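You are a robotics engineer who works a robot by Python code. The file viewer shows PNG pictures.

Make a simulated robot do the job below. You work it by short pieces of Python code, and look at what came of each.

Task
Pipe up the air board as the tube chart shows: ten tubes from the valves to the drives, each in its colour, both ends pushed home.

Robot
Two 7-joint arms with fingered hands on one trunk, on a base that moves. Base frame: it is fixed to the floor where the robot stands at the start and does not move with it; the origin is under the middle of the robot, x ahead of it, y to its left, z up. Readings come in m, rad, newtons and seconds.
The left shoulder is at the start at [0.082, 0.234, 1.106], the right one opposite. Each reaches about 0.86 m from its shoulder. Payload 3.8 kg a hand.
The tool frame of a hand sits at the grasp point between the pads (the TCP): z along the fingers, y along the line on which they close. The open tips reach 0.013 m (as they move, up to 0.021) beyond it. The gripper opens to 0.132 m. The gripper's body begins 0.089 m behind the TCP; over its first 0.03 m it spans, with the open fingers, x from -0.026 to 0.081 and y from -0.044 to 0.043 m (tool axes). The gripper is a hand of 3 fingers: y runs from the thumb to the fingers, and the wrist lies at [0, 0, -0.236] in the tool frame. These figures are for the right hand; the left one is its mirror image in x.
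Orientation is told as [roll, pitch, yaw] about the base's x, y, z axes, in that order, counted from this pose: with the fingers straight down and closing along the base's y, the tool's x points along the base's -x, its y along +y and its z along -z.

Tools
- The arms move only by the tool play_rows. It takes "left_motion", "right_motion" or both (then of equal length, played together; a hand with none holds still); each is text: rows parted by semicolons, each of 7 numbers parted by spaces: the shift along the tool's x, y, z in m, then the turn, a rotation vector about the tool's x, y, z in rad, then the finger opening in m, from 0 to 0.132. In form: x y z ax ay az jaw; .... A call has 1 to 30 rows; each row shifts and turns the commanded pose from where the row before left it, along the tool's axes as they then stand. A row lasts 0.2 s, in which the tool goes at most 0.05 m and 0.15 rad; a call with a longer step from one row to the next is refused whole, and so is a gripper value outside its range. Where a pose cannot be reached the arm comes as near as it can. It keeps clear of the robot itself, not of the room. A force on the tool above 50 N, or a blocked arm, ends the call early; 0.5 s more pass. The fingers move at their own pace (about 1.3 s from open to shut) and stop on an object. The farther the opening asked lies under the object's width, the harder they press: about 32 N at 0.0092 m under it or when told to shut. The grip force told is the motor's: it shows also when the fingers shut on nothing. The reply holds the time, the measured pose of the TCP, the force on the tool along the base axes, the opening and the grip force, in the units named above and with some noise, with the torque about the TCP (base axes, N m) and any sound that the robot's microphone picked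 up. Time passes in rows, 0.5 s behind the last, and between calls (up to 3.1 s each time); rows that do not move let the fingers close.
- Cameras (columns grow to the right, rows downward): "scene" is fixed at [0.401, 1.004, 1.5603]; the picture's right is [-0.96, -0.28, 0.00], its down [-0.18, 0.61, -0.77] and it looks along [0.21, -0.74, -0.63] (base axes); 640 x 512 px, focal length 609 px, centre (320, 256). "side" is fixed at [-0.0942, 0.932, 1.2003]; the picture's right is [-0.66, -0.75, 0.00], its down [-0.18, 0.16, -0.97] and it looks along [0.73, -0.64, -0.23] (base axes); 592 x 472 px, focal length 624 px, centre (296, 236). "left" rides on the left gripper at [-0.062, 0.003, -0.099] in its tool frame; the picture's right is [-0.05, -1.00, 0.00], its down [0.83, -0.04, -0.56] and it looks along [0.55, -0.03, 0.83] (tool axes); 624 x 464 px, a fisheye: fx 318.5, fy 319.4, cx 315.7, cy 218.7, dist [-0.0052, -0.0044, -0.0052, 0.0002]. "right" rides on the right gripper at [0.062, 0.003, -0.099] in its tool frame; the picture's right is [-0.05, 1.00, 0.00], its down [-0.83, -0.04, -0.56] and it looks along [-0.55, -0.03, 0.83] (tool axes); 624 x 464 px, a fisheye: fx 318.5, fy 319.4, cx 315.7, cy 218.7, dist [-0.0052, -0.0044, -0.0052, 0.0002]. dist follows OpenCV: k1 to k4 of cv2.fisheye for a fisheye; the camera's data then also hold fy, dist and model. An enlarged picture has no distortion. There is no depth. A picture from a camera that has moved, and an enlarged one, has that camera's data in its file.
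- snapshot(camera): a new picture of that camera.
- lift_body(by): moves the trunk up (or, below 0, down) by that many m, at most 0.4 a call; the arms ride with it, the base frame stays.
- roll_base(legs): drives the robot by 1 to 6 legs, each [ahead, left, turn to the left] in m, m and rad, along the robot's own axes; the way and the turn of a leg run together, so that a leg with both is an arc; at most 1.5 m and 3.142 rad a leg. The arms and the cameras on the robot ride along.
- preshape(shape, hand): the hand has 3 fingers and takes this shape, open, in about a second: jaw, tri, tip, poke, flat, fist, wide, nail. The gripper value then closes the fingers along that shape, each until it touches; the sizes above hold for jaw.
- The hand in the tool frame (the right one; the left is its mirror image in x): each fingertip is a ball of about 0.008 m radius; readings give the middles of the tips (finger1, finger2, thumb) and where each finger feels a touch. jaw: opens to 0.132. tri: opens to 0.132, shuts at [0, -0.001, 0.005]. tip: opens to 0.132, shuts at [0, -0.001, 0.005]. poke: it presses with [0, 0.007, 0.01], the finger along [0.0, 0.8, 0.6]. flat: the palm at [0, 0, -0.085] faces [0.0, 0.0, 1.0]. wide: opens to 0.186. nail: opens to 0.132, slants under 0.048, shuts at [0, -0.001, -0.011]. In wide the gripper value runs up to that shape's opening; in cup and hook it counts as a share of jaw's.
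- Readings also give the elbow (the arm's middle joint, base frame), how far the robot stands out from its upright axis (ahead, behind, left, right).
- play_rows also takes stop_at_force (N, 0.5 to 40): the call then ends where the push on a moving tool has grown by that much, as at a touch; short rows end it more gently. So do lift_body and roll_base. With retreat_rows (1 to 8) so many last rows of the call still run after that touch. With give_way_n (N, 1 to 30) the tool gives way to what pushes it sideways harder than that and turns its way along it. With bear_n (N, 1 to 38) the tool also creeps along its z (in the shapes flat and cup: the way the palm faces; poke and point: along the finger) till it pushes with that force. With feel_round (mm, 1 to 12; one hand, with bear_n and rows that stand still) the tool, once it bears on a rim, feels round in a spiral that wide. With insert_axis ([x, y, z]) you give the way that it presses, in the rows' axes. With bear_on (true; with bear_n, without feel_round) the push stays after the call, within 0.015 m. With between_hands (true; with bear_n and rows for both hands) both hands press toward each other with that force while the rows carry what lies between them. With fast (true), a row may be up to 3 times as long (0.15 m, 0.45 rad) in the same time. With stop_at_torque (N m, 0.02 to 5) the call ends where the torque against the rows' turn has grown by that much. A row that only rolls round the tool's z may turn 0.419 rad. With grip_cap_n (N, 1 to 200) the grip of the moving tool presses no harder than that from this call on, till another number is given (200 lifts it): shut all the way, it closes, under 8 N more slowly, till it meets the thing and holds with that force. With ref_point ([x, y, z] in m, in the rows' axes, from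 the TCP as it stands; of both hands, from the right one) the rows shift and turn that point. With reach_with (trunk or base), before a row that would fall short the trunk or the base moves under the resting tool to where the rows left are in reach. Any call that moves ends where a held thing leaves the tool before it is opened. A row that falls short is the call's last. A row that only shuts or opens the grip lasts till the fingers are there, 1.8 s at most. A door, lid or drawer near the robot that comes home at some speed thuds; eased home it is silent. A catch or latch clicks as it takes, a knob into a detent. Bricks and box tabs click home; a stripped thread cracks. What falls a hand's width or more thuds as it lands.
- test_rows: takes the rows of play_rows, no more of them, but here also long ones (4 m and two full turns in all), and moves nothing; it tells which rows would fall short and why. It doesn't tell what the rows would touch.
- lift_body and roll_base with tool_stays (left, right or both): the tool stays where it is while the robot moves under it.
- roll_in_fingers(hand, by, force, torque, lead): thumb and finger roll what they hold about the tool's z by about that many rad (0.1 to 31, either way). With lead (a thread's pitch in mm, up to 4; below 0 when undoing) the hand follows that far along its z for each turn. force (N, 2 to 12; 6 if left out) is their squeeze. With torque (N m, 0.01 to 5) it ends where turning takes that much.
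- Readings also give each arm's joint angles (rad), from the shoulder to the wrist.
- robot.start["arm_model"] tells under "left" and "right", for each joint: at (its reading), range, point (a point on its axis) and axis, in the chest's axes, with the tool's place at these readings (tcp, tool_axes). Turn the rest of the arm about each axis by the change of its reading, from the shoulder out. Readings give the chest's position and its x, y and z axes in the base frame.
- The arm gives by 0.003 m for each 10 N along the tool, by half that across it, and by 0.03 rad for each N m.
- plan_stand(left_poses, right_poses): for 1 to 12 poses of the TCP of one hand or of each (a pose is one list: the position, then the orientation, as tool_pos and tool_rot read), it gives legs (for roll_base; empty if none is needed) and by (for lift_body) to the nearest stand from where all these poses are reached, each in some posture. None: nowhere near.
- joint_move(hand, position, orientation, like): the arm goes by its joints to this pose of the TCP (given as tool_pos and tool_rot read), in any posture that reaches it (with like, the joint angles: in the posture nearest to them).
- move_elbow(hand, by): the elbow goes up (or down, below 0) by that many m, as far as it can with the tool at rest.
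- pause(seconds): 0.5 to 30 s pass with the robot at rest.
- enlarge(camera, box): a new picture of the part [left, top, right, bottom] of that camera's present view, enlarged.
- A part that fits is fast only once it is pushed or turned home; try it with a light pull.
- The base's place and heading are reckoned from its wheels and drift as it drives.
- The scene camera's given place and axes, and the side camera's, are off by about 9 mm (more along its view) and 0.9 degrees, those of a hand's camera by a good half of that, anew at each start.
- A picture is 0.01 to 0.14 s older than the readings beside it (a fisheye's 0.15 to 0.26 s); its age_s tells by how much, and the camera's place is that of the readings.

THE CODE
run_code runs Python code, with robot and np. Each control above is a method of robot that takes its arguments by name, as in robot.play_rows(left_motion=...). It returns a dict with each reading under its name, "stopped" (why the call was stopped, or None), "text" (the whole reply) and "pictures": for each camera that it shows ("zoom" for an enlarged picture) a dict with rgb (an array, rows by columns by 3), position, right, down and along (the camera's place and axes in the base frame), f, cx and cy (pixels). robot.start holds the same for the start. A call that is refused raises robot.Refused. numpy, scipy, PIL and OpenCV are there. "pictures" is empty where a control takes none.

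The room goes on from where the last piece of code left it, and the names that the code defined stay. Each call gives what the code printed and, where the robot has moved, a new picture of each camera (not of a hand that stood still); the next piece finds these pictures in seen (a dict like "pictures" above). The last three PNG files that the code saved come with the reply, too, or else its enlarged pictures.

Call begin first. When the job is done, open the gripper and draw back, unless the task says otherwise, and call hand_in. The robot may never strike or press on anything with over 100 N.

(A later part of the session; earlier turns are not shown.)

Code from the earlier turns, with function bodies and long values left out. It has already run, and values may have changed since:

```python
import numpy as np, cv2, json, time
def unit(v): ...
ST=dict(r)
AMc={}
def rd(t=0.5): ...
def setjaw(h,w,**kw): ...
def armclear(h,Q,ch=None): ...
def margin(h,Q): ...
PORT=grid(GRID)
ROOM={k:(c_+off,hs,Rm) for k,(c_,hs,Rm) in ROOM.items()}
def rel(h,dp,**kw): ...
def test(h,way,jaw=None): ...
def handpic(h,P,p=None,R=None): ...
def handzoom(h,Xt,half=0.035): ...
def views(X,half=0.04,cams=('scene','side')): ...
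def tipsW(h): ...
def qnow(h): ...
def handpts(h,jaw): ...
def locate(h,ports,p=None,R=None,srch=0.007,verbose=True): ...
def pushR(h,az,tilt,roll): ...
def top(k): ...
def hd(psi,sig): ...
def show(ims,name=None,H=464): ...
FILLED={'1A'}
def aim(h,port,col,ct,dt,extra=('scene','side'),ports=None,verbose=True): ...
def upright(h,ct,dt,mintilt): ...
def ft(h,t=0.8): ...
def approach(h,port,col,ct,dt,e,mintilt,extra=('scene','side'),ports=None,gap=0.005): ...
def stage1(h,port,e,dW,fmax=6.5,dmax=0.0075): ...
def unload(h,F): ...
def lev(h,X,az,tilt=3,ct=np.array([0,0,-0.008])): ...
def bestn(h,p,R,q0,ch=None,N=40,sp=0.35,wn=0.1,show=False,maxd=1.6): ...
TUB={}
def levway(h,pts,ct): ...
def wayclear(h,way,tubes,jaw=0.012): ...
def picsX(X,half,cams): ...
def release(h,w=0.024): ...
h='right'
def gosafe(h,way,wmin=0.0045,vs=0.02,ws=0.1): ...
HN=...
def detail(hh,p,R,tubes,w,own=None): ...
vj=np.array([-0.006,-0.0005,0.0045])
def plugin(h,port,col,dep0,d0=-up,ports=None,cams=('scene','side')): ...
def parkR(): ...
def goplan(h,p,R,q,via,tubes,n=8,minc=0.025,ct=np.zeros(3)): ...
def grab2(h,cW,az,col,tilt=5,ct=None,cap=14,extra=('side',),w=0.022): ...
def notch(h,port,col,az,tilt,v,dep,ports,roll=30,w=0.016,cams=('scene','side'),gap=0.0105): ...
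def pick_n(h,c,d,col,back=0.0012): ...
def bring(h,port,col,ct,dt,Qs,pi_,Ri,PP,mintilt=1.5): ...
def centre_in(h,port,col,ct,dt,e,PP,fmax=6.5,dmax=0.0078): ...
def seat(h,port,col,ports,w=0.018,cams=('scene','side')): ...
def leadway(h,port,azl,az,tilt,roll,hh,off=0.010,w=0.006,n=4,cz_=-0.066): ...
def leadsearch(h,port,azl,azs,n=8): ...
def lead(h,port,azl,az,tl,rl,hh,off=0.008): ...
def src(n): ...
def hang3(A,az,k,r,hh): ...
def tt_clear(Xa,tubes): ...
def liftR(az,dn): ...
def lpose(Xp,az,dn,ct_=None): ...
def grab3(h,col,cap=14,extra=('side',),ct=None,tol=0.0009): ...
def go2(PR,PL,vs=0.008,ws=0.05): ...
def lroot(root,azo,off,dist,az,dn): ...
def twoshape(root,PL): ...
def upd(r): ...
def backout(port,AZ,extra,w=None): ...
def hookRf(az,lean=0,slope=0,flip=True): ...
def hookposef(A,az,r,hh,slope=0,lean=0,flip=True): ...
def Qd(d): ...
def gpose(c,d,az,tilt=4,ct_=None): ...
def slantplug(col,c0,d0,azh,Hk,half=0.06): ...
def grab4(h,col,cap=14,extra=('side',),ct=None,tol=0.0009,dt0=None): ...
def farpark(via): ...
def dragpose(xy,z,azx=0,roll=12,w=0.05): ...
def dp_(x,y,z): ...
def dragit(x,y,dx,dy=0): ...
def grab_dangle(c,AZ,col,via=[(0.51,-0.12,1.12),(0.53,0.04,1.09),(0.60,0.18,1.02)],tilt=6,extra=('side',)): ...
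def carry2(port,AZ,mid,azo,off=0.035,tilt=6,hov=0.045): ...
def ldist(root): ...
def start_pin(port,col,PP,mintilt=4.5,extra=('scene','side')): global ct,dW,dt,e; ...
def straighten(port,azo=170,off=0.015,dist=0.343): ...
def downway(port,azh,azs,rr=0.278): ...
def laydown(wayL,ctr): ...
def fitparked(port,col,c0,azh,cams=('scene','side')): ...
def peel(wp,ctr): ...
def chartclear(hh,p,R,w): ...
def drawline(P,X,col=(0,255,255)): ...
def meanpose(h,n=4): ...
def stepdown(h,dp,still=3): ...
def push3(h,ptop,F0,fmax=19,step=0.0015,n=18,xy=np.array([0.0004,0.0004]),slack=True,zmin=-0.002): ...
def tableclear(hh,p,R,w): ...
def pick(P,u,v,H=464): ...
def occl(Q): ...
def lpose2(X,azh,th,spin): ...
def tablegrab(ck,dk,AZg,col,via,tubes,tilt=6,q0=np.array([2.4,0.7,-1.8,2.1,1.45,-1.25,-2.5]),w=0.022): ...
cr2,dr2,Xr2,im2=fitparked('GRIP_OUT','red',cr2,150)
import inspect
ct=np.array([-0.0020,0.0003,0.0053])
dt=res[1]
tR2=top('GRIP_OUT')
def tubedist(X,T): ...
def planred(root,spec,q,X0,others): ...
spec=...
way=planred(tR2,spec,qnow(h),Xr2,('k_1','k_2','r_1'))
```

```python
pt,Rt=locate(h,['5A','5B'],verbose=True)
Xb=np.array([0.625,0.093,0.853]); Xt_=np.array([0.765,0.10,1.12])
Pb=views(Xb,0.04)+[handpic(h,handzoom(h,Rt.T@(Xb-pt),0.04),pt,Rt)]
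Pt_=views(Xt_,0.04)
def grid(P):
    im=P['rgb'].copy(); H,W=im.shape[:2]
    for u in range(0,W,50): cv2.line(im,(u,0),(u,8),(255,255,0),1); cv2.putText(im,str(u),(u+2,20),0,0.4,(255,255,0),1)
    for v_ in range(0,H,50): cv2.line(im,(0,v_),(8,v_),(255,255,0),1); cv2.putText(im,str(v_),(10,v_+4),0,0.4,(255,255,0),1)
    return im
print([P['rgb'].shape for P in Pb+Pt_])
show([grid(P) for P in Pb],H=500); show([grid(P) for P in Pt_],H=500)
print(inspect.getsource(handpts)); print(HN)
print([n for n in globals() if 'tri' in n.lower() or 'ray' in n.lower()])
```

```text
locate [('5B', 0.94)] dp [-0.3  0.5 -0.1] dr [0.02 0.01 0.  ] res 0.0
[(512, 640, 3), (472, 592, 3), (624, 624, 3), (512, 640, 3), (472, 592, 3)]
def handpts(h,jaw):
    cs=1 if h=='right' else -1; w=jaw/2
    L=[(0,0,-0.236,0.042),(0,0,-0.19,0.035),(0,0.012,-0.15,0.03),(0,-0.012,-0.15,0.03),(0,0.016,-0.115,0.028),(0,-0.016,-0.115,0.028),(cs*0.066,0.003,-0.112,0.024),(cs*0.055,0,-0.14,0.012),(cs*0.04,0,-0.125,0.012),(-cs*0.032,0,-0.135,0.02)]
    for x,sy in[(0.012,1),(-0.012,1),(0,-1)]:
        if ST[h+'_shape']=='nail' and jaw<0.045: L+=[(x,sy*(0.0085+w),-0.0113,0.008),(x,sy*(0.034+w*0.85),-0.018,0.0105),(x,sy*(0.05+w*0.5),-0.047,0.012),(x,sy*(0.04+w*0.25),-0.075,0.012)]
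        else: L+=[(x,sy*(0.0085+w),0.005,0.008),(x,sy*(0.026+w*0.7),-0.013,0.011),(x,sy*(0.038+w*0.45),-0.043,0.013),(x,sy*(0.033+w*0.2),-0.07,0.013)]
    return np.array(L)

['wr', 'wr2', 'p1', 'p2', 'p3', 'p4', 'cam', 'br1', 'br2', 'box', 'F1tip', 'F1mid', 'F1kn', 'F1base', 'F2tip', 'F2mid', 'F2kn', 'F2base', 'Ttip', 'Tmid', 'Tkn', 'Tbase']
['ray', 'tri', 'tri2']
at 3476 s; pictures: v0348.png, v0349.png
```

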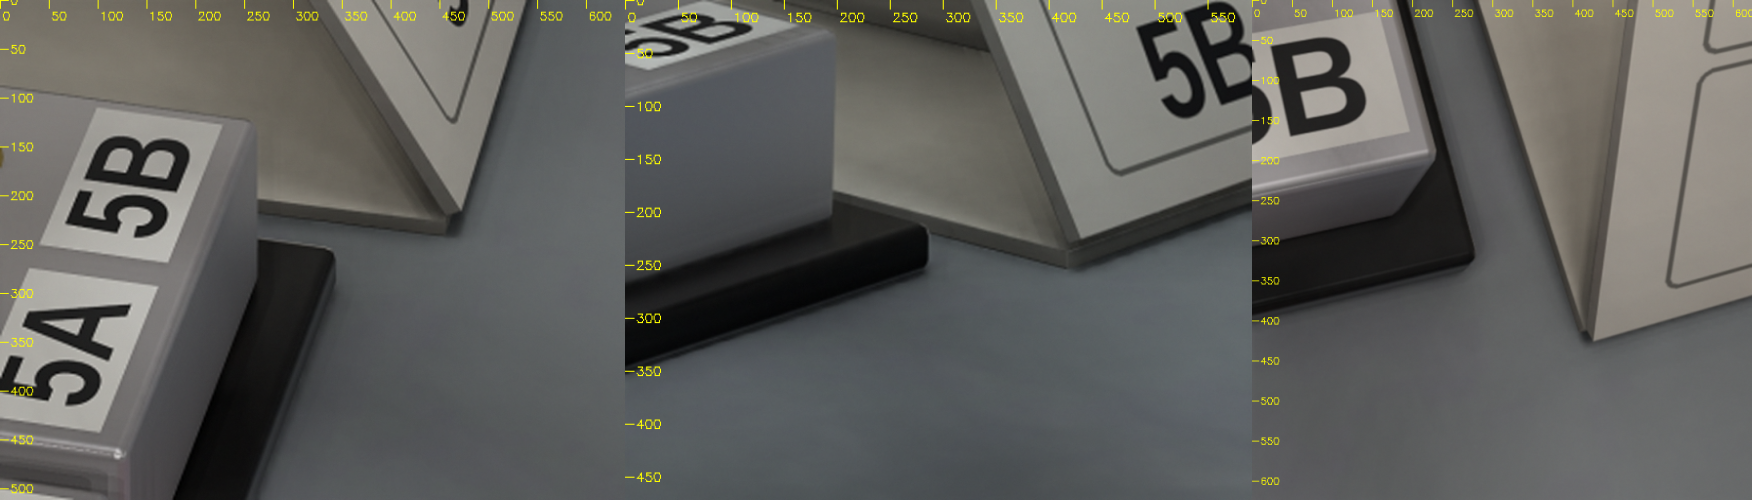

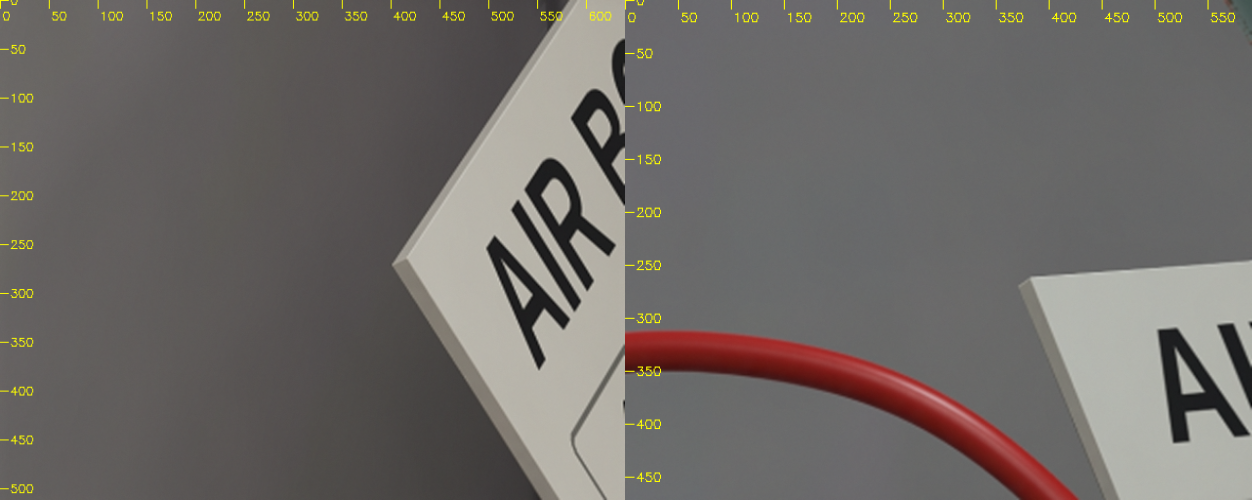

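```python
def tri3(obs):
    A=np.zeros((3,3)); b=np.zeros(3); L=[]
    for P,(u,v_) in obs:
        d=unit(np.array(P['along'])+np.array(P['right'])*(u-P['cx'])/P['f']+np.array(P['down'])*(v_-P['cy'])/P['f']); o=np.array(P['position']); M=np.eye(3)-np.outer(d,d); A+=M; b+=M@o; L.append((M,o))
    X=np.linalg.solve(A,b); return X,[round(float(np.linalg.norm(M@(X-o))*1e3),1) for M,o in L]
CB,e1=tri3(list(zip(Pb,[(472,216),(422,227.5),(427,425.6)]))); CT,e2=tri3(list(zip(Pt_,[(416.8,264.2),(383.3,261.5)]))); print(CB,e1,CT,e2)
eu=unit(CT-CB); ey=unit(np.array([0.042,-0.9991,0])); ey=unit(ey-eu*(ey@eu)); en=np.cross(eu,ey); en*=np.sign(en[0]); print(eu,ey,en)
def chartd(X):
    L=np.stack([(X-CB)@eu,(X-CB)@ey,(X-CB)@en],-1); lo=np.array([0,0,0]); hi=np.array([np.linalg.norm(CT-CB),0.45,0.004])
    return np.linalg.norm(np.maximum(np.maximum(lo-L,L-hi),0),axis=-1)
def chart2(p,R,w):
    H=handpts(h,w); Hs=[H]
    for k in (10,14,18):
        for j in range(3): Hs.append(np.array([H[k+j]*(1-f)+H[k+j+1]*f for f in (0.25,0.5,0.75)]))
    H2=np.vstack(Hs); X=p+H2[:,:3]@R.T; D=chartd(X)-H2[:,3]; return '%.1f'%(D.min()*1e3)
PV=PORT['5B']
for az in (-30,-25,-20,-15,-10,0):
    Pi=lev(h,PV+[0,0,0.018],az,6,ct); q=bestn(h,*Pi,qnow(h),sp=0.4,maxd=2.2,wn=0.02,N=80)
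    R=pushR(h,az,10,30); Pp=(top('5B')+[0,0,0.004]-R@vj,R); q2=bestn(h,*Pp,q,sp=0.3) if q is not None else None
    print(az,'ins',chart2(*Pi,0.008),chart2(*Pi,0.016),None if q is None else (np.round(q,2),round(float(margin(h,q)),2),np.round(armclear(h,q)[0],3)),'push',chart2(*Pp,0.004),chart2(*Pp,0.018),None if q2 is None else (np.round(q2,2),round(float(margin(h,q2)),2)),detail(h,*Pi,{'k_2':TUB['k_2']},0.016).split('|')[0])
```

```text
[0.6043 0.0829 0.8572] [0.6, 1.0, 0.4] [0.7528 0.0919 1.116 ] [0.1, 0.1]
[0.4975 0.0299 0.8669] [ 0.0465 -0.9989  0.0078] [ 0.8662  0.0364 -0.4984]
-30 ins 22.1 19.8 (array([ 2.39,  0.32, -2.36,  1.94,  0.9 , -1.81, -1.89]), 0.2, np.float64(0.043)) push 22.7 19.0 (array([ 2.43,  0.38, -2.32,  1.97,  0.91, -1.75, -2.47]), 0.25) k_2 Tkn 21 
-25 ins 19.6 17.1 (array([ 2.38,  0.36, -2.37,  2.01,  0.78, -1.81, -1.88]), 0.19, np.float64(0.043)) push 20.3 16.4 (array([ 2.42,  0.43, -2.32,  2.04,  0.8 , -1.75, -2.48]), 0.24) k_2 Tkn 25 
-20 ins 17.2 14.6 (array([ 2.37,  0.41, -2.38,  2.07,  0.65, -1.82, -1.9 ]), 0.18, np.float64(0.043)) push 18.0 13.9 (array([ 2.4 ,  0.5 , -2.32,  2.11,  0.66, -1.77, -2.51]), 0.24) k_2 Tkn 30 
-15 ins 14.2 11.9 (array([ 2.35,  0.47, -2.39,  2.13,  0.51, -1.83, -1.93]), 0.18, np.float64(0.043)) push 15.5 11.7 (array([ 2.36,  0.58, -2.3 ,  2.16,  0.51, -1.78, -2.57]), 0.23) k_2 Tkn 35 
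-10 ins 9.6 7.7 (array([ 2.31,  0.55, -2.39,  2.18,  0.35, -1.83, -1.98]), 0.17, np.float64(0.043)) push 12.7 9.1 (array([ 2.33,  0.65, -2.31,  2.21,  0.37, -1.76, -2.62]), 0.25) k_2 Tkn 41 
0 ins 0.2 -1.3 (array([ 2.02,  0.9 , -2.11,  2.26, -0.13, -1.75, -2.42]), 0.26, np.float64(0.043)) push 6.3 3.4 (array([ 2.25,  0.83, -2.28,  2.29,  0.06, -1.67, -2.77]), 0.23) k_2 Tmid 49
at 3476 s; pictures: none, as the robot has not moved
```

```python
AZ=-18; PV=PORT['5B']
way=[gpose(np.array([0.662,0.138,0.985]),hd(217,80),AZ,tilt=6,ct_=ct)]+levway(h,[(PV+[0,0.001,0.06],AZ,6),(PV+[0,0.001,0.04],AZ,6)],ct)
for P in way: print(chart2(*P,0.008),detail(h,*P,{k:TUB[k] for k in ('k_1','k_2')},0.008))
tt=test(h,way); print(tt[:300])
if 'every row' in tt:
    ok=gosafe(h,way,wmin=0.004,vs=0.007,ws=0.05); rd(); print(ft(h)[0],ST[h+'_grasp_force'],qnow(h))
    PP=['5A','5B']
    ct,dt,e,dW,im2=aim(h,'5B','red',ct,dt,ports=PP); show(im2)
    show([P['rgb'] for P in views(np.array([0.71,0.19,0.98]),0.12)],H=600)
```

```text
33.3 k_1 Tkn 87 | k_2 Tkn 44 | chart F2tip 26
18.8 k_1 Tkn 77 | k_2 Tkn 36 | chart F2mid 10
17.9 k_1 Tkn 72 | k_2 Tkn 34 | chart F2mid 9
every row is in reach
right at [0.6549 0.1414 0.9878] cmd-meas [ 2.8 -1.3  0.2] 0.5deg F [-0.6, -0.4, 0.5] w 0.0083 g 14.2 q [ 2.4   0.72 -2.08  2.23  0.63 -1.85 -2.38]
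8.3 8.3 8.3 
[-0.28  0.15 -0.14] 14.0 [ 2.231  0.625 -2.164  2.135  0.426 -1.939 -2.173]
locate [('5A', 0.93), ('5B', 0.93)] dp [-0.6  1.4  0.8] dr [ 0.05  0.01 -0.04] res 0.09
ct [-0.8  0.7  4.5] dt [-0.987 -0.053  0.151] tip-port [ 1.2  2.7 17. ] d [ 0.062  0.036 -0.997] inl 78
at 3482 s; pictures: scene, right, side, v0350.png, v0351.png
```

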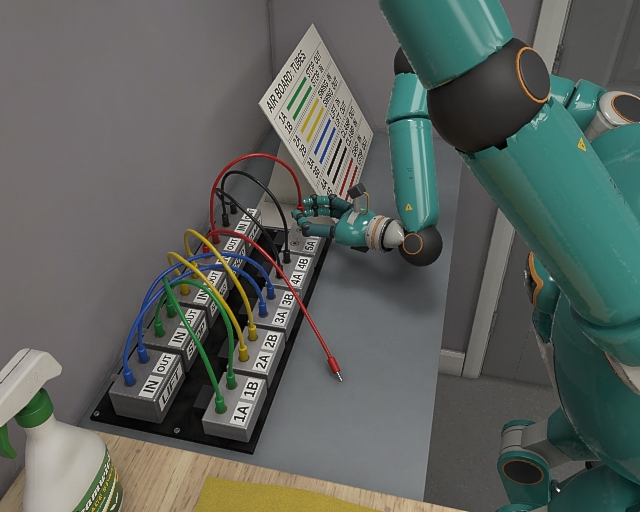

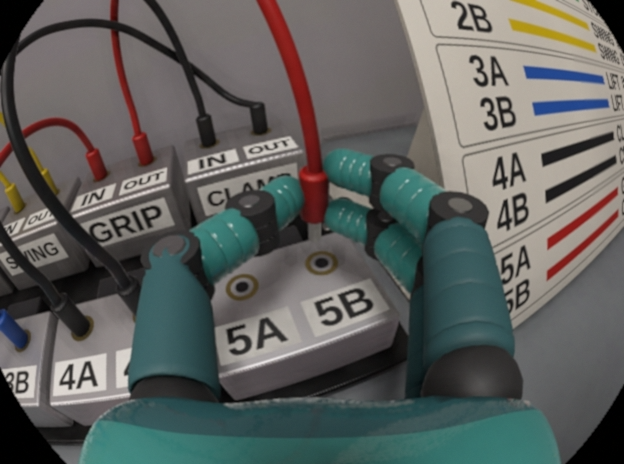

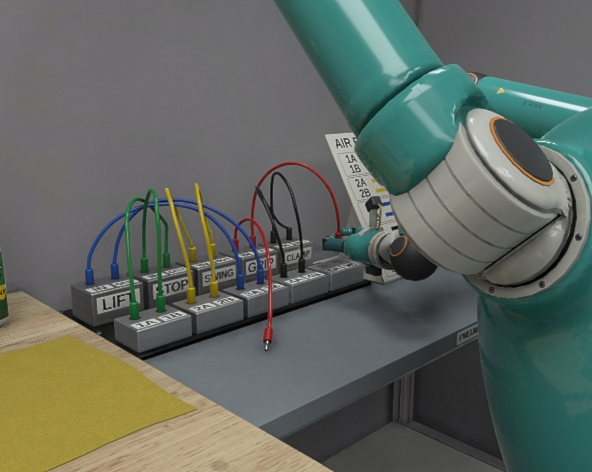

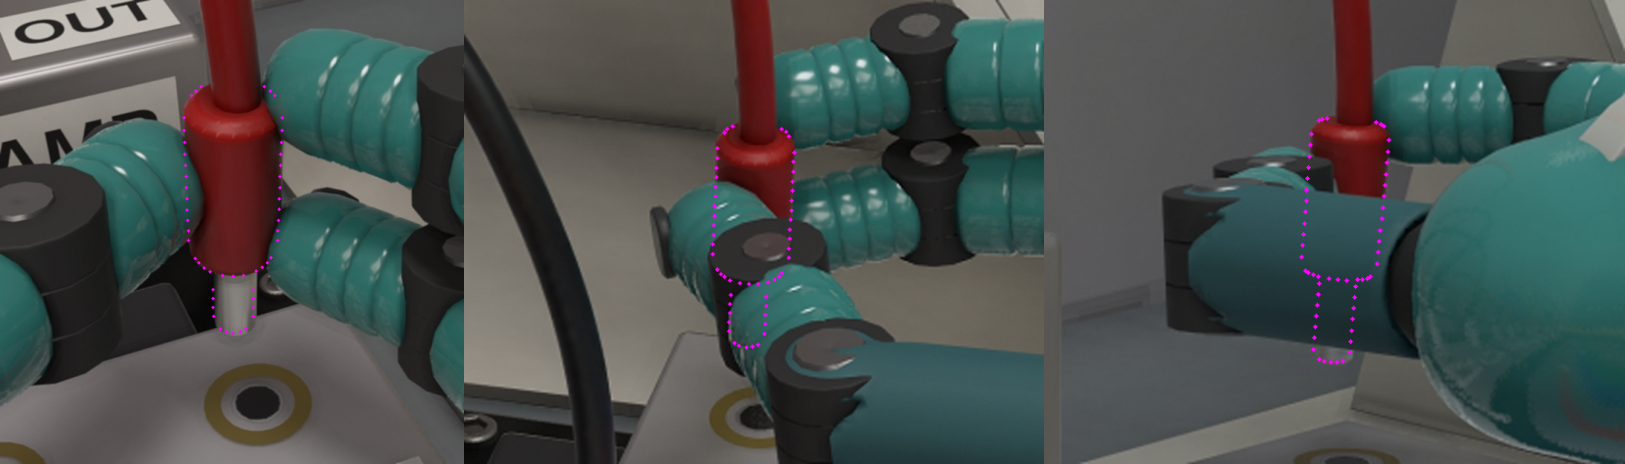

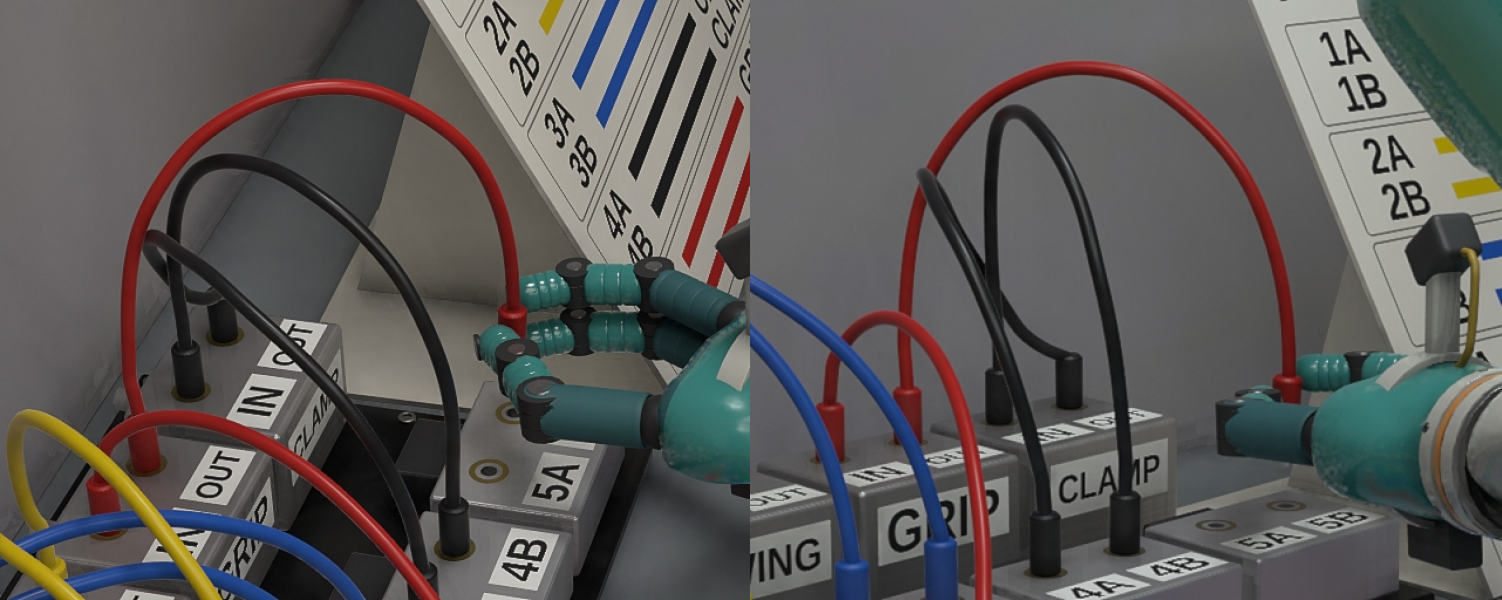

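```python
print(AMc[h]['lo'],AMc[h]['hi'])
p2,R2=upright(h,ct,dt,4.0); print(test(h,[(p2-e+[0,0,0.005],R2),(p2-e+[0,0,-0.008],R2)])[:200], chart2(p2-e,R2,0.008), detail(h,p2-e+[0,0,-0.008],R2,{'k_2':TUB['k_2']},0.008))
ct,dt,e,dW,ims,jump=approach(h,'5B','red',ct,dt,e,4.0,ports=PP); print(qnow(h),ft(h)[0]); show(ims)
```

```text
[-1.1519 -0.4014 -2.5656  0.0349 -2.8623 -2.0071 -3.002 ] [2.9671 2.5656 2.5656 2.5133 2.8623 2.0071 3.002 ]
every row is in reach 15.9 k_2 Tkn 34 | valves F2tip -3
locate [('5B', 0.81)] dp [0.8 0.1 0.3] dr [ 0.   -0.01  0.  ] res 0.01
ct [0.9 0.8 2.3] dt [-0.99  -0.054  0.129] tip-port [-1.   0.9  4.7] d [-0.016  0.011 -1.   ] inl 72
in-hand tip change 3.2 mm
[ 2.225  0.625 -2.166  2.126  0.45  -1.901 -2.21 ] [-0.25  0.16 -0.22]
at 3484 s; pictures: scene, right, side, v0352.png
```

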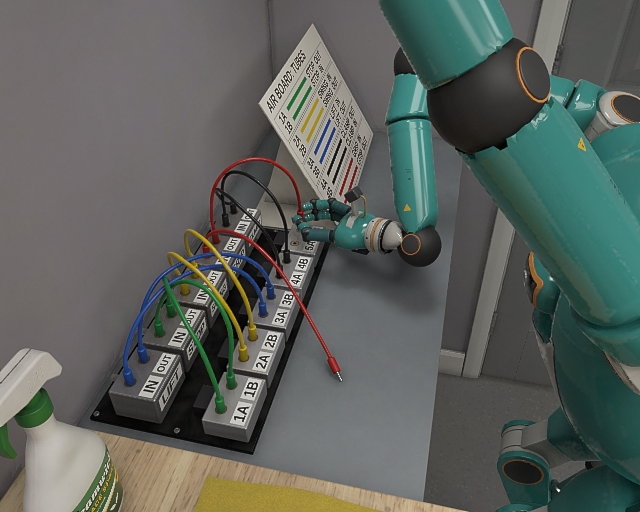

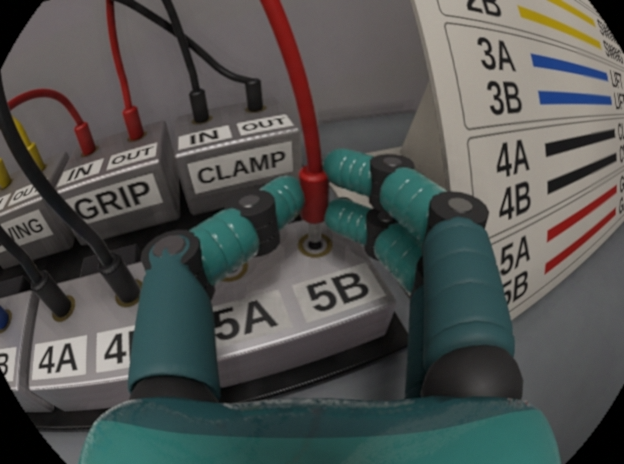

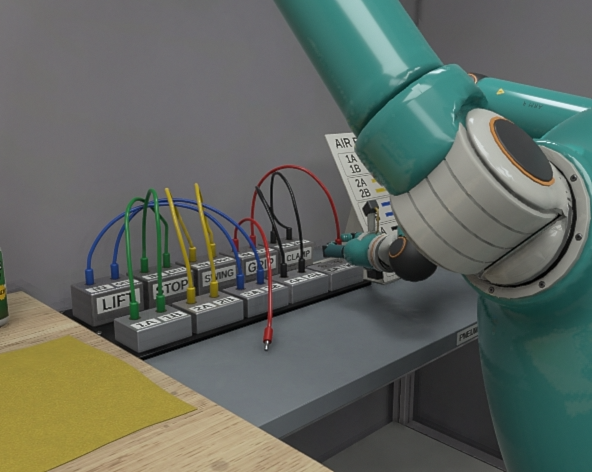

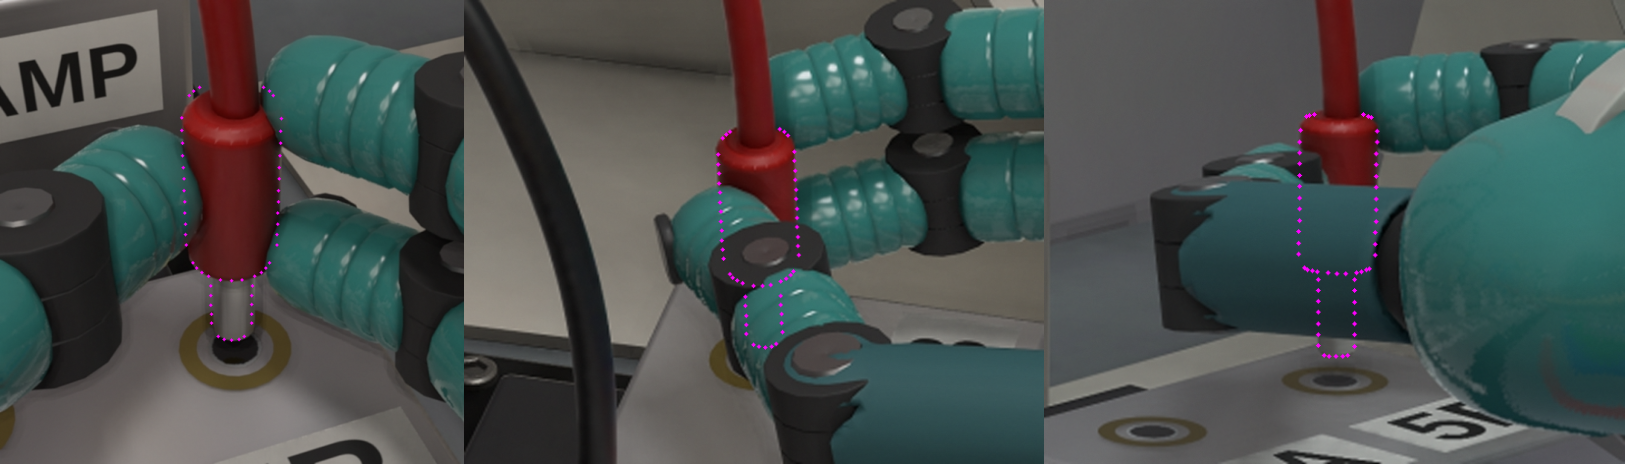

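```python
dep,F=stage1(h,'5B',e,dW,fmax=6.0,dmax=0.008)
ct2,dt2,e,dW,im2=aim(h,'5B','red',ct,dt,ports=PP); show(im2); print(qnow(h))
```

```text
0.2/0.2 F[-0.1, -0.1, -0.1] T0.06 w8.3
1.4/1.0 F[-0.6, 0.0, 0.6] T0.04 w8.3
2.6/1.4 F[-0.0, 0.3, 2.1] T0.05 w8.3
3.8/3.0 F[-0.2, 0.7, 1.3] T0.05 w8.5
5.0/3.6 F[-0.4, 0.7, 2.4] T0.06 w8.5
6.2/3.8 F[0.2, 0.6, 4.1] T0.06 w8.5
7.4/5.7 F[0.0, 0.3, 3.0] T0.05 w8.5
8.6/6.8 F[-0.5, -0.5, 3.1] T0.05 w8.5
9.8/7.7 F[-0.4, 0.3, 3.5] T0.06 w8.5
11.0/7.3 F[-0.3, 0.7, 6.3] T0.09 w8.5
no rings
ct [-0.2  0.5  4.2] dt [-0.984 -0.046  0.17 ] tip-port [ 0.8 -1.5 -9.5] d [ 0.019 -0.011 -1.   ] inl 58
[ 2.196  0.606 -2.18   2.103  0.433 -1.904 -2.196]
at 3494 s; pictures: scene, right, left, side, v0353.png
```

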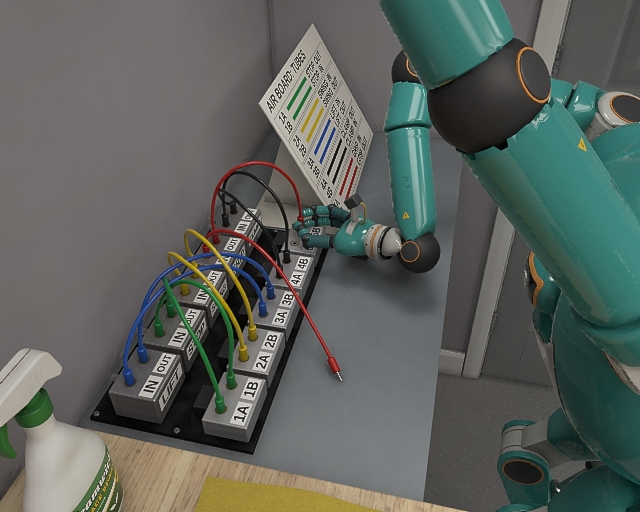

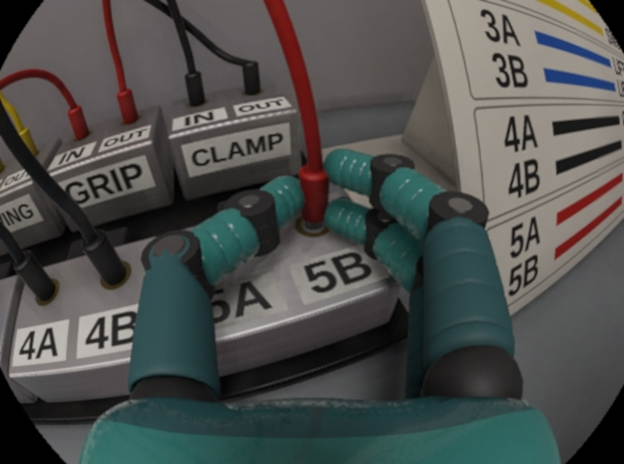

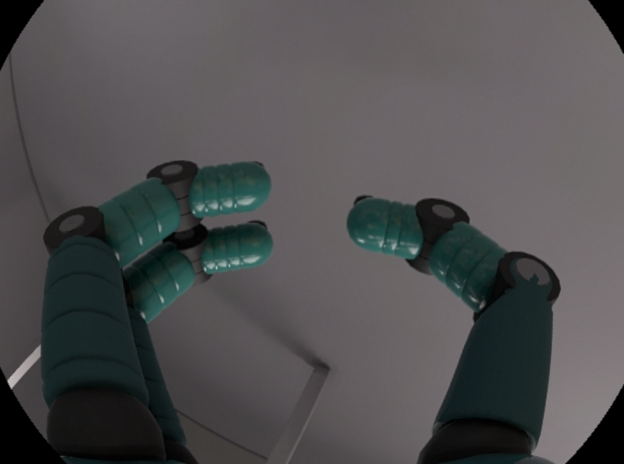

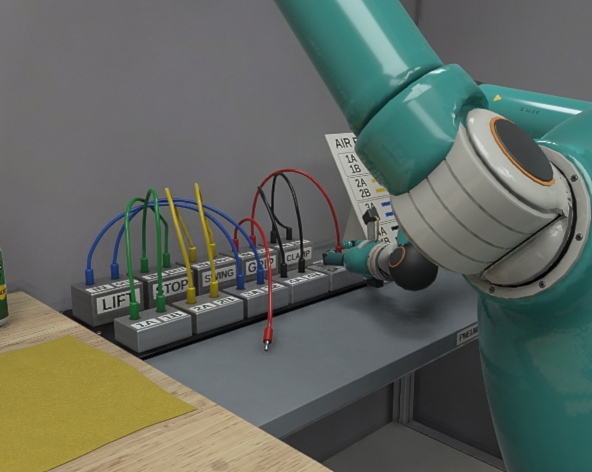

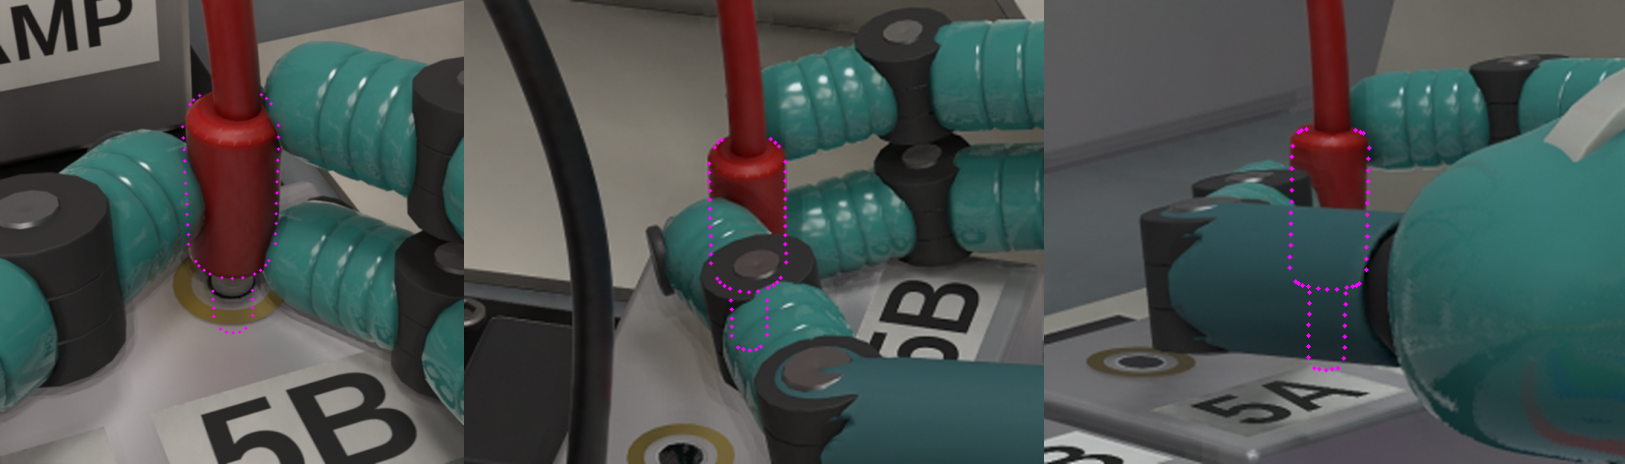

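```python
unload(h,F); PN=['5A']
ptop,ims=notch(h,'5B','red',AZ,10,vj,0.0087,PN,gap=0.0095); print(ptop,qnow(h)); show(ims)
Xv=np.array([PORT['5B']+[0,0,z] for z in np.arange(0,0.09,0.01)]); rd()
pics=picsX(top('5B')+[0,0,0.02],0.04,('scene','side','right')); print(np.round(tipsW(h)-PORT['5B'],4))
show([drawline(P,np.vstack([Xv,tipsW(h)])) for P in pics],H=500)
```

```text
no rings
F [-0.08 -0.21 -0.24]
no rings
5B depth 9.3 lean [-2.1  2.7] inl 60
notch error [ 1.7 -2.7 -1.2]
[0.6708 0.1364 0.9206] [ 2.368  0.581 -2.255  2.147  0.583 -1.801 -2.588]
[[ 0.0027 -0.0059  0.0629]
 [-0.0048 -0.0164  0.043 ]
 [ 0.0041  0.0175  0.0371]]
at 3502 s; pictures: scene, right, left, side, v0354.png, v0355.png
```

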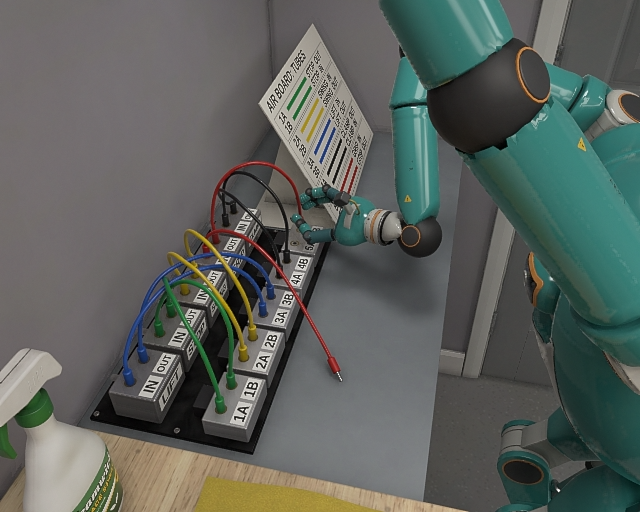

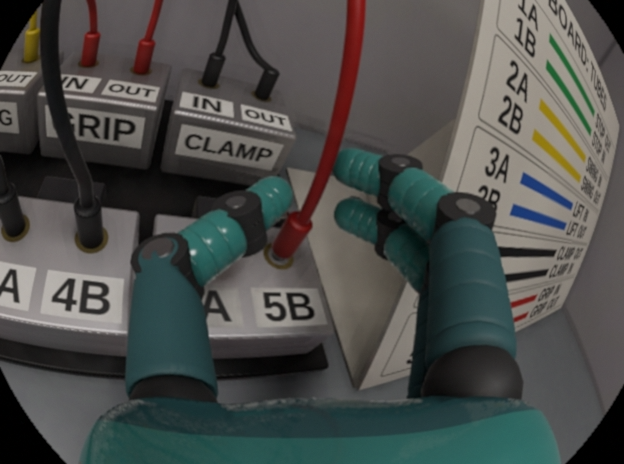

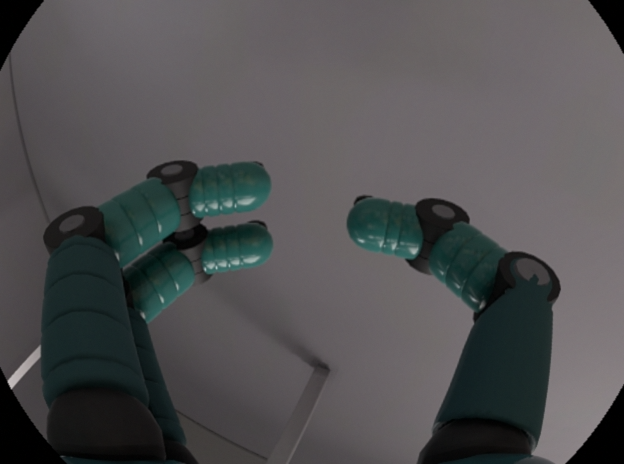

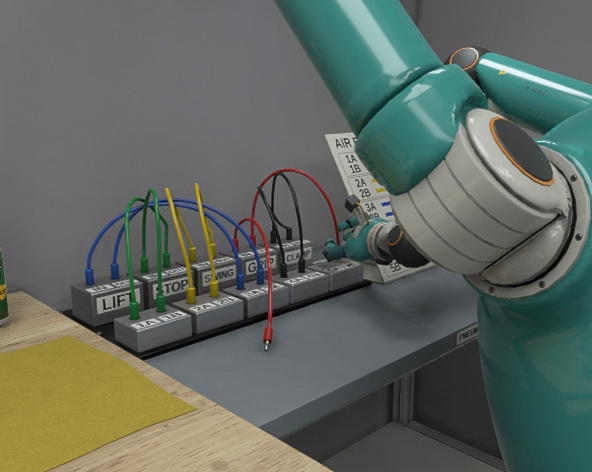

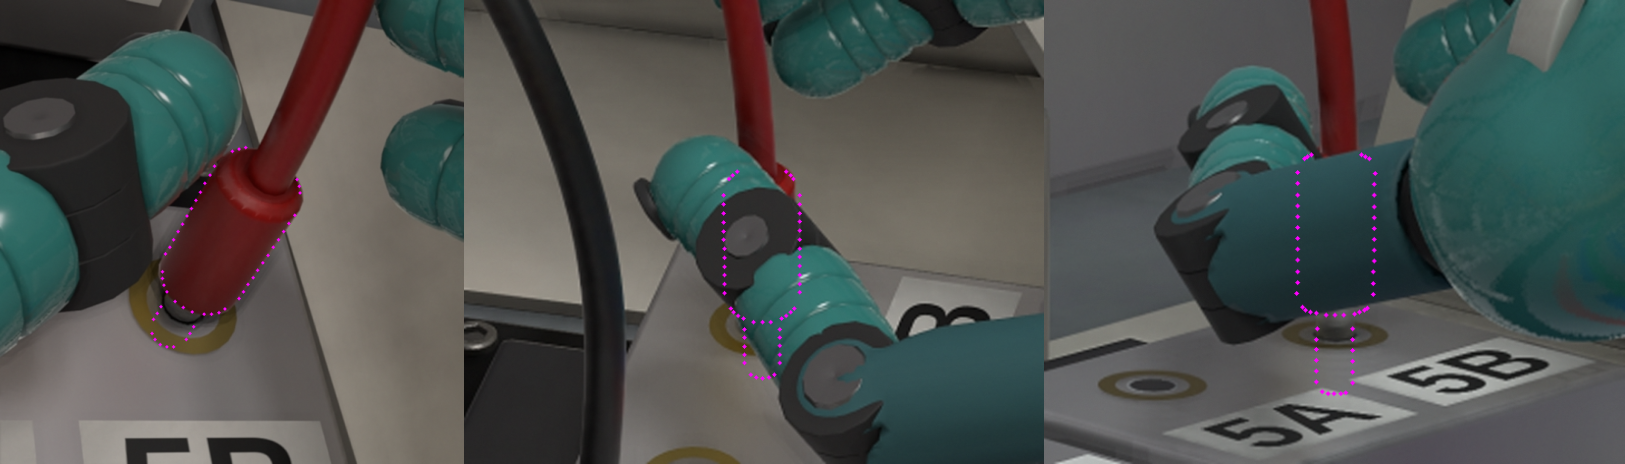

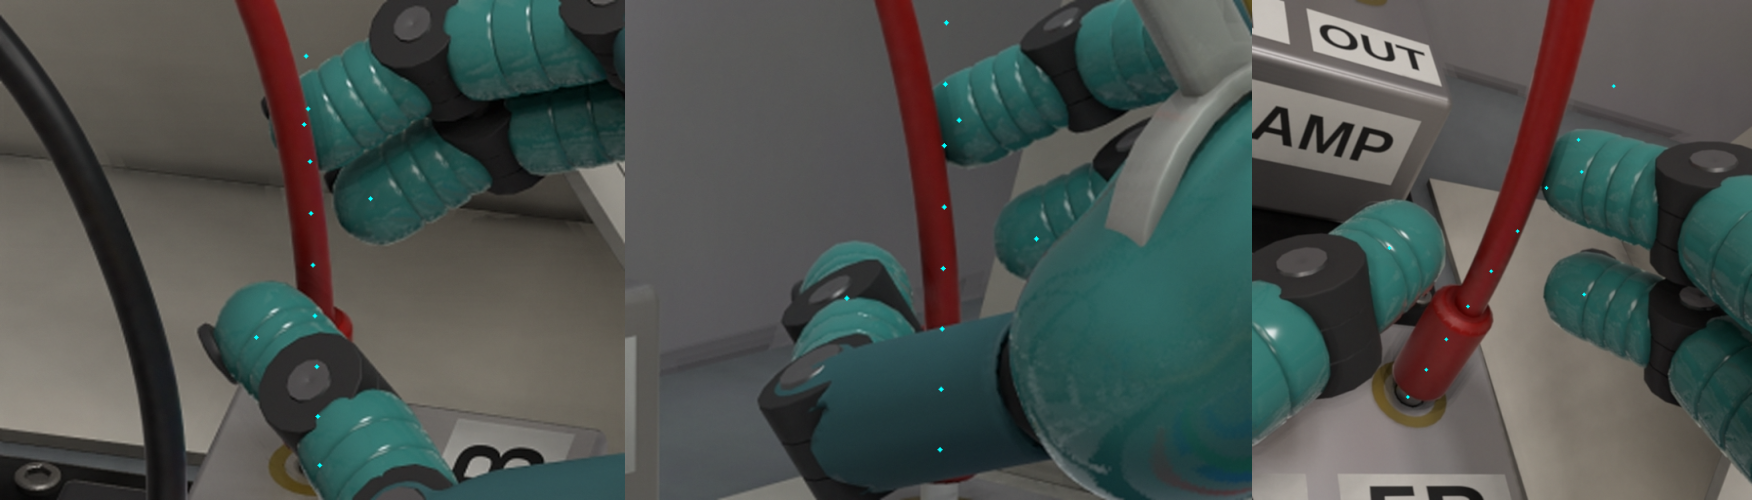

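```python
rel(h,[0,0,-0.002],vs=0.002,quiet=True); F0,T0=ft(h)
setjaw(h,0.0,grip_cap_n=14); p,R=meanpose(h,3); print('notch-ptop',np.round((p+R@vj-ptop)*1e3,1),ST[h+'_grip_width'],ft(h)[0]); print(np.round(tipsW(h)-ptop,4))
show([handzoom(h,vj,0.03)['rgb']]+[P['rgb'] for P in views(top('5B')+[0,0,0.01],0.03)])
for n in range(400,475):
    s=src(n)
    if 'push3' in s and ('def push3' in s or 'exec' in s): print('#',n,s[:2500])
```

```text
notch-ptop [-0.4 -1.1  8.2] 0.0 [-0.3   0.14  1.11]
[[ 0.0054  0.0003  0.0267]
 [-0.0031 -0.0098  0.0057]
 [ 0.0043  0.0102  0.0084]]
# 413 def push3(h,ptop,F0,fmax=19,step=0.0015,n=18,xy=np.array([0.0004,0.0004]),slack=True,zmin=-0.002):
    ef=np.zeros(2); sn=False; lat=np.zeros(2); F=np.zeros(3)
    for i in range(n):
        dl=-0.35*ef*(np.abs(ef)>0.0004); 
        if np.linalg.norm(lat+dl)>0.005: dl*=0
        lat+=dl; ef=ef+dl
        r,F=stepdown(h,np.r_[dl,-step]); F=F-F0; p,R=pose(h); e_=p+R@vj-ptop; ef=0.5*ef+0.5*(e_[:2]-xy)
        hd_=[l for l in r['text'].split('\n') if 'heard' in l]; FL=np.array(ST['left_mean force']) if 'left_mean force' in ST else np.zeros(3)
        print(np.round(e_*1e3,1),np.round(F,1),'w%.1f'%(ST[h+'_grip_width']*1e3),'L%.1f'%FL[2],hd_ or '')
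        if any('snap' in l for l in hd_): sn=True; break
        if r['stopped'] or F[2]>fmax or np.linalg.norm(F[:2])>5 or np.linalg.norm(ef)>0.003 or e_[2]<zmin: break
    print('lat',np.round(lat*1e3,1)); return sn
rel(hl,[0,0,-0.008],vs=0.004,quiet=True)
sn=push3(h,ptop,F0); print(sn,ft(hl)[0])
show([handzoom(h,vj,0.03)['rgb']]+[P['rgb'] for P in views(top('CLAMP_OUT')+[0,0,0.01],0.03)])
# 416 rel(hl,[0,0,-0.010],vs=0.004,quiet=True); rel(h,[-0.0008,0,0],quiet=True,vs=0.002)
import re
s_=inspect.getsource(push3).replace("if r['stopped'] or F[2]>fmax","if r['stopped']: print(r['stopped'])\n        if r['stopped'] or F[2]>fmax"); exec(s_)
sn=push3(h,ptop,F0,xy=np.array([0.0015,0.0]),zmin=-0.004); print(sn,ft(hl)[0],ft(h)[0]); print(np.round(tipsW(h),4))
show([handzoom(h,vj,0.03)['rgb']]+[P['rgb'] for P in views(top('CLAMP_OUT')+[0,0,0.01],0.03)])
at 3507 s; pictures: scene, right, side, v0356.png
```

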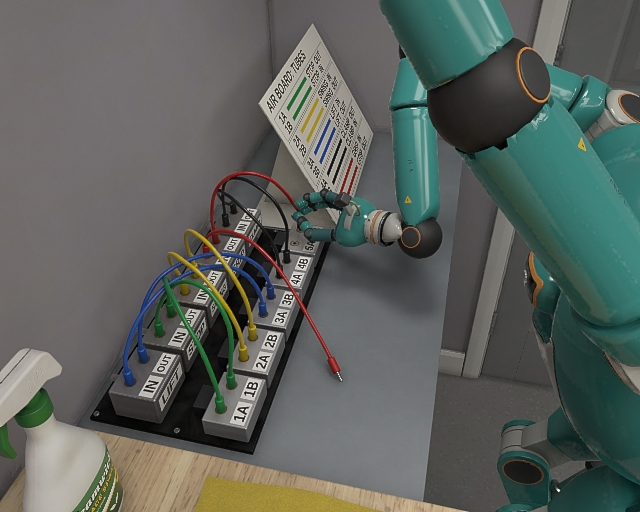

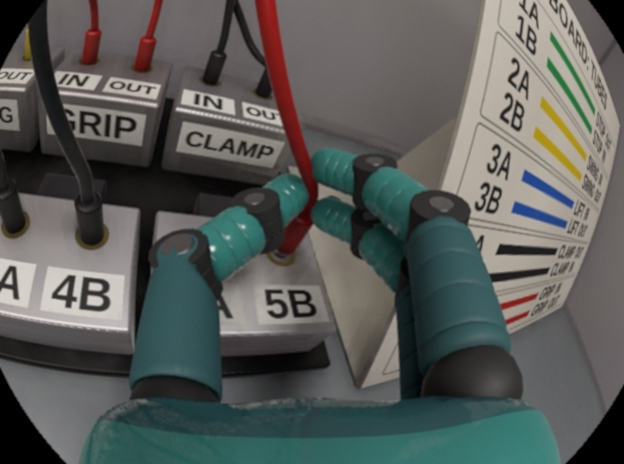

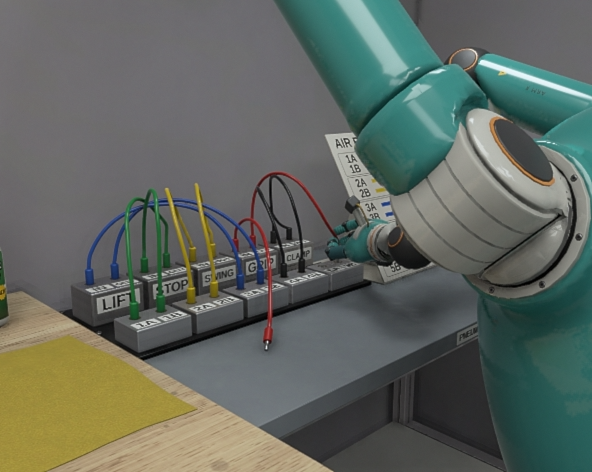

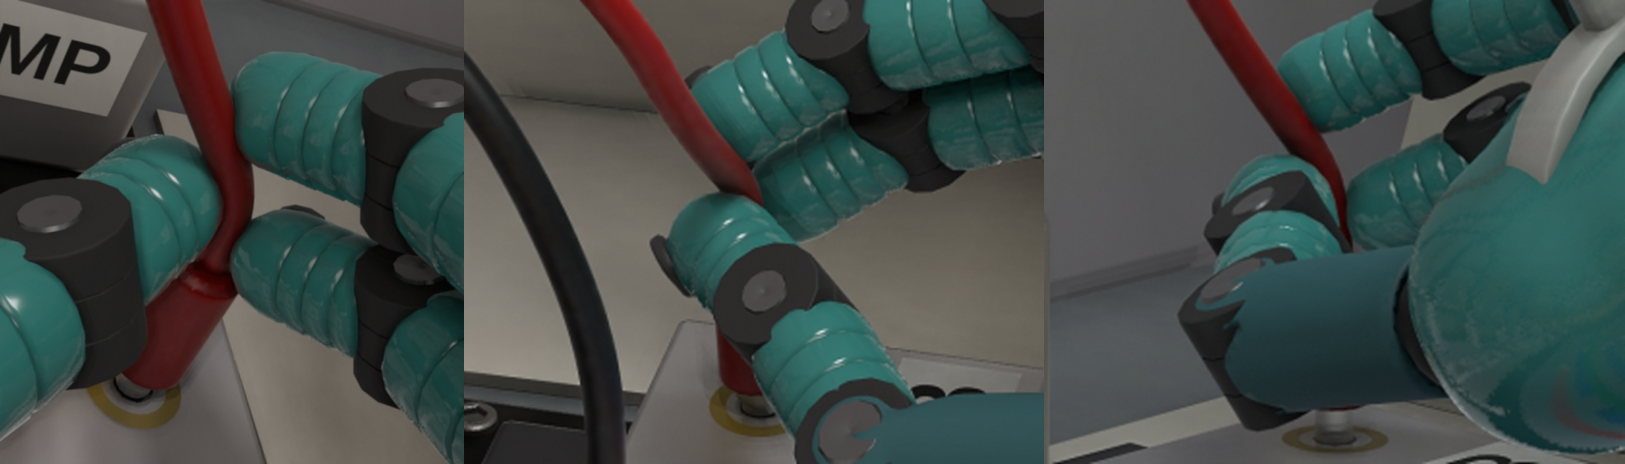

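```python
sn=push3(h,ptop,F0,xy=np.array([0.0002,0.0]),zmin=-0.004); print(sn,ft(h)[0])
if sn:
    release(h,0.018); FILLED.add('5B'); c,d,pt_,pt,Rt,ims=plugin(h,'5B','red',0.0143,ports=PN); show(ims)
else: show([handzoom(h,vj,0.03)['rgb']]+[P['rgb'] for P in views(top('5B')+[0,0,0.01],0.03)])
```

```text
[-0.6 -1.   7.8] [-0.4  0.6  2.3] w0.0 L0.6 
[-0.4  0.6  7.3] [-0.3  0.6  4.2] w0.0 L-0.2 
[-0.6 -0.6  8.1] [-0.8  0.3  5.8] w0.0 L-0.1 
[ 0.4 -0.2  7.2] [-0.8  0.4  7.3] w0.0 L-0.0 
[-1.2  0.1  4.9] [-0.5  0.2  8.5] w0.0 L0.1 
[0.5 0.  4.9] [-1.4  0.5 10.4] w0.0 L0.2 
[-0.   2.1  3.1] [-0.8  0.5 12. ] w0.0 L-0.1 
SOUND ['heard: snap']
[-1.   0.   0.7] [-0.5  0.4  8.8] w0.0 L0.1 ['heard: snap']
lat [ 0.7 -0.2]
True [-1.15  0.33  9.14]
right at [0.6676 0.1408 0.9274] cmd-meas [ 1.  -1.9 -6.5] 0.5deg F [-3.0, -0.2, 11.3] w 0.0 g 13.9 q [ 2.34  0.56 -2.26  2.12  0.56 -1.82 -2.57]
home push [-2.09 -0.02 12.41]
no rings
5B depth 16.1 lean [-0.5  0.5] inl 53
at 3520 s; pictures: scene, right, side, v0357.png
```

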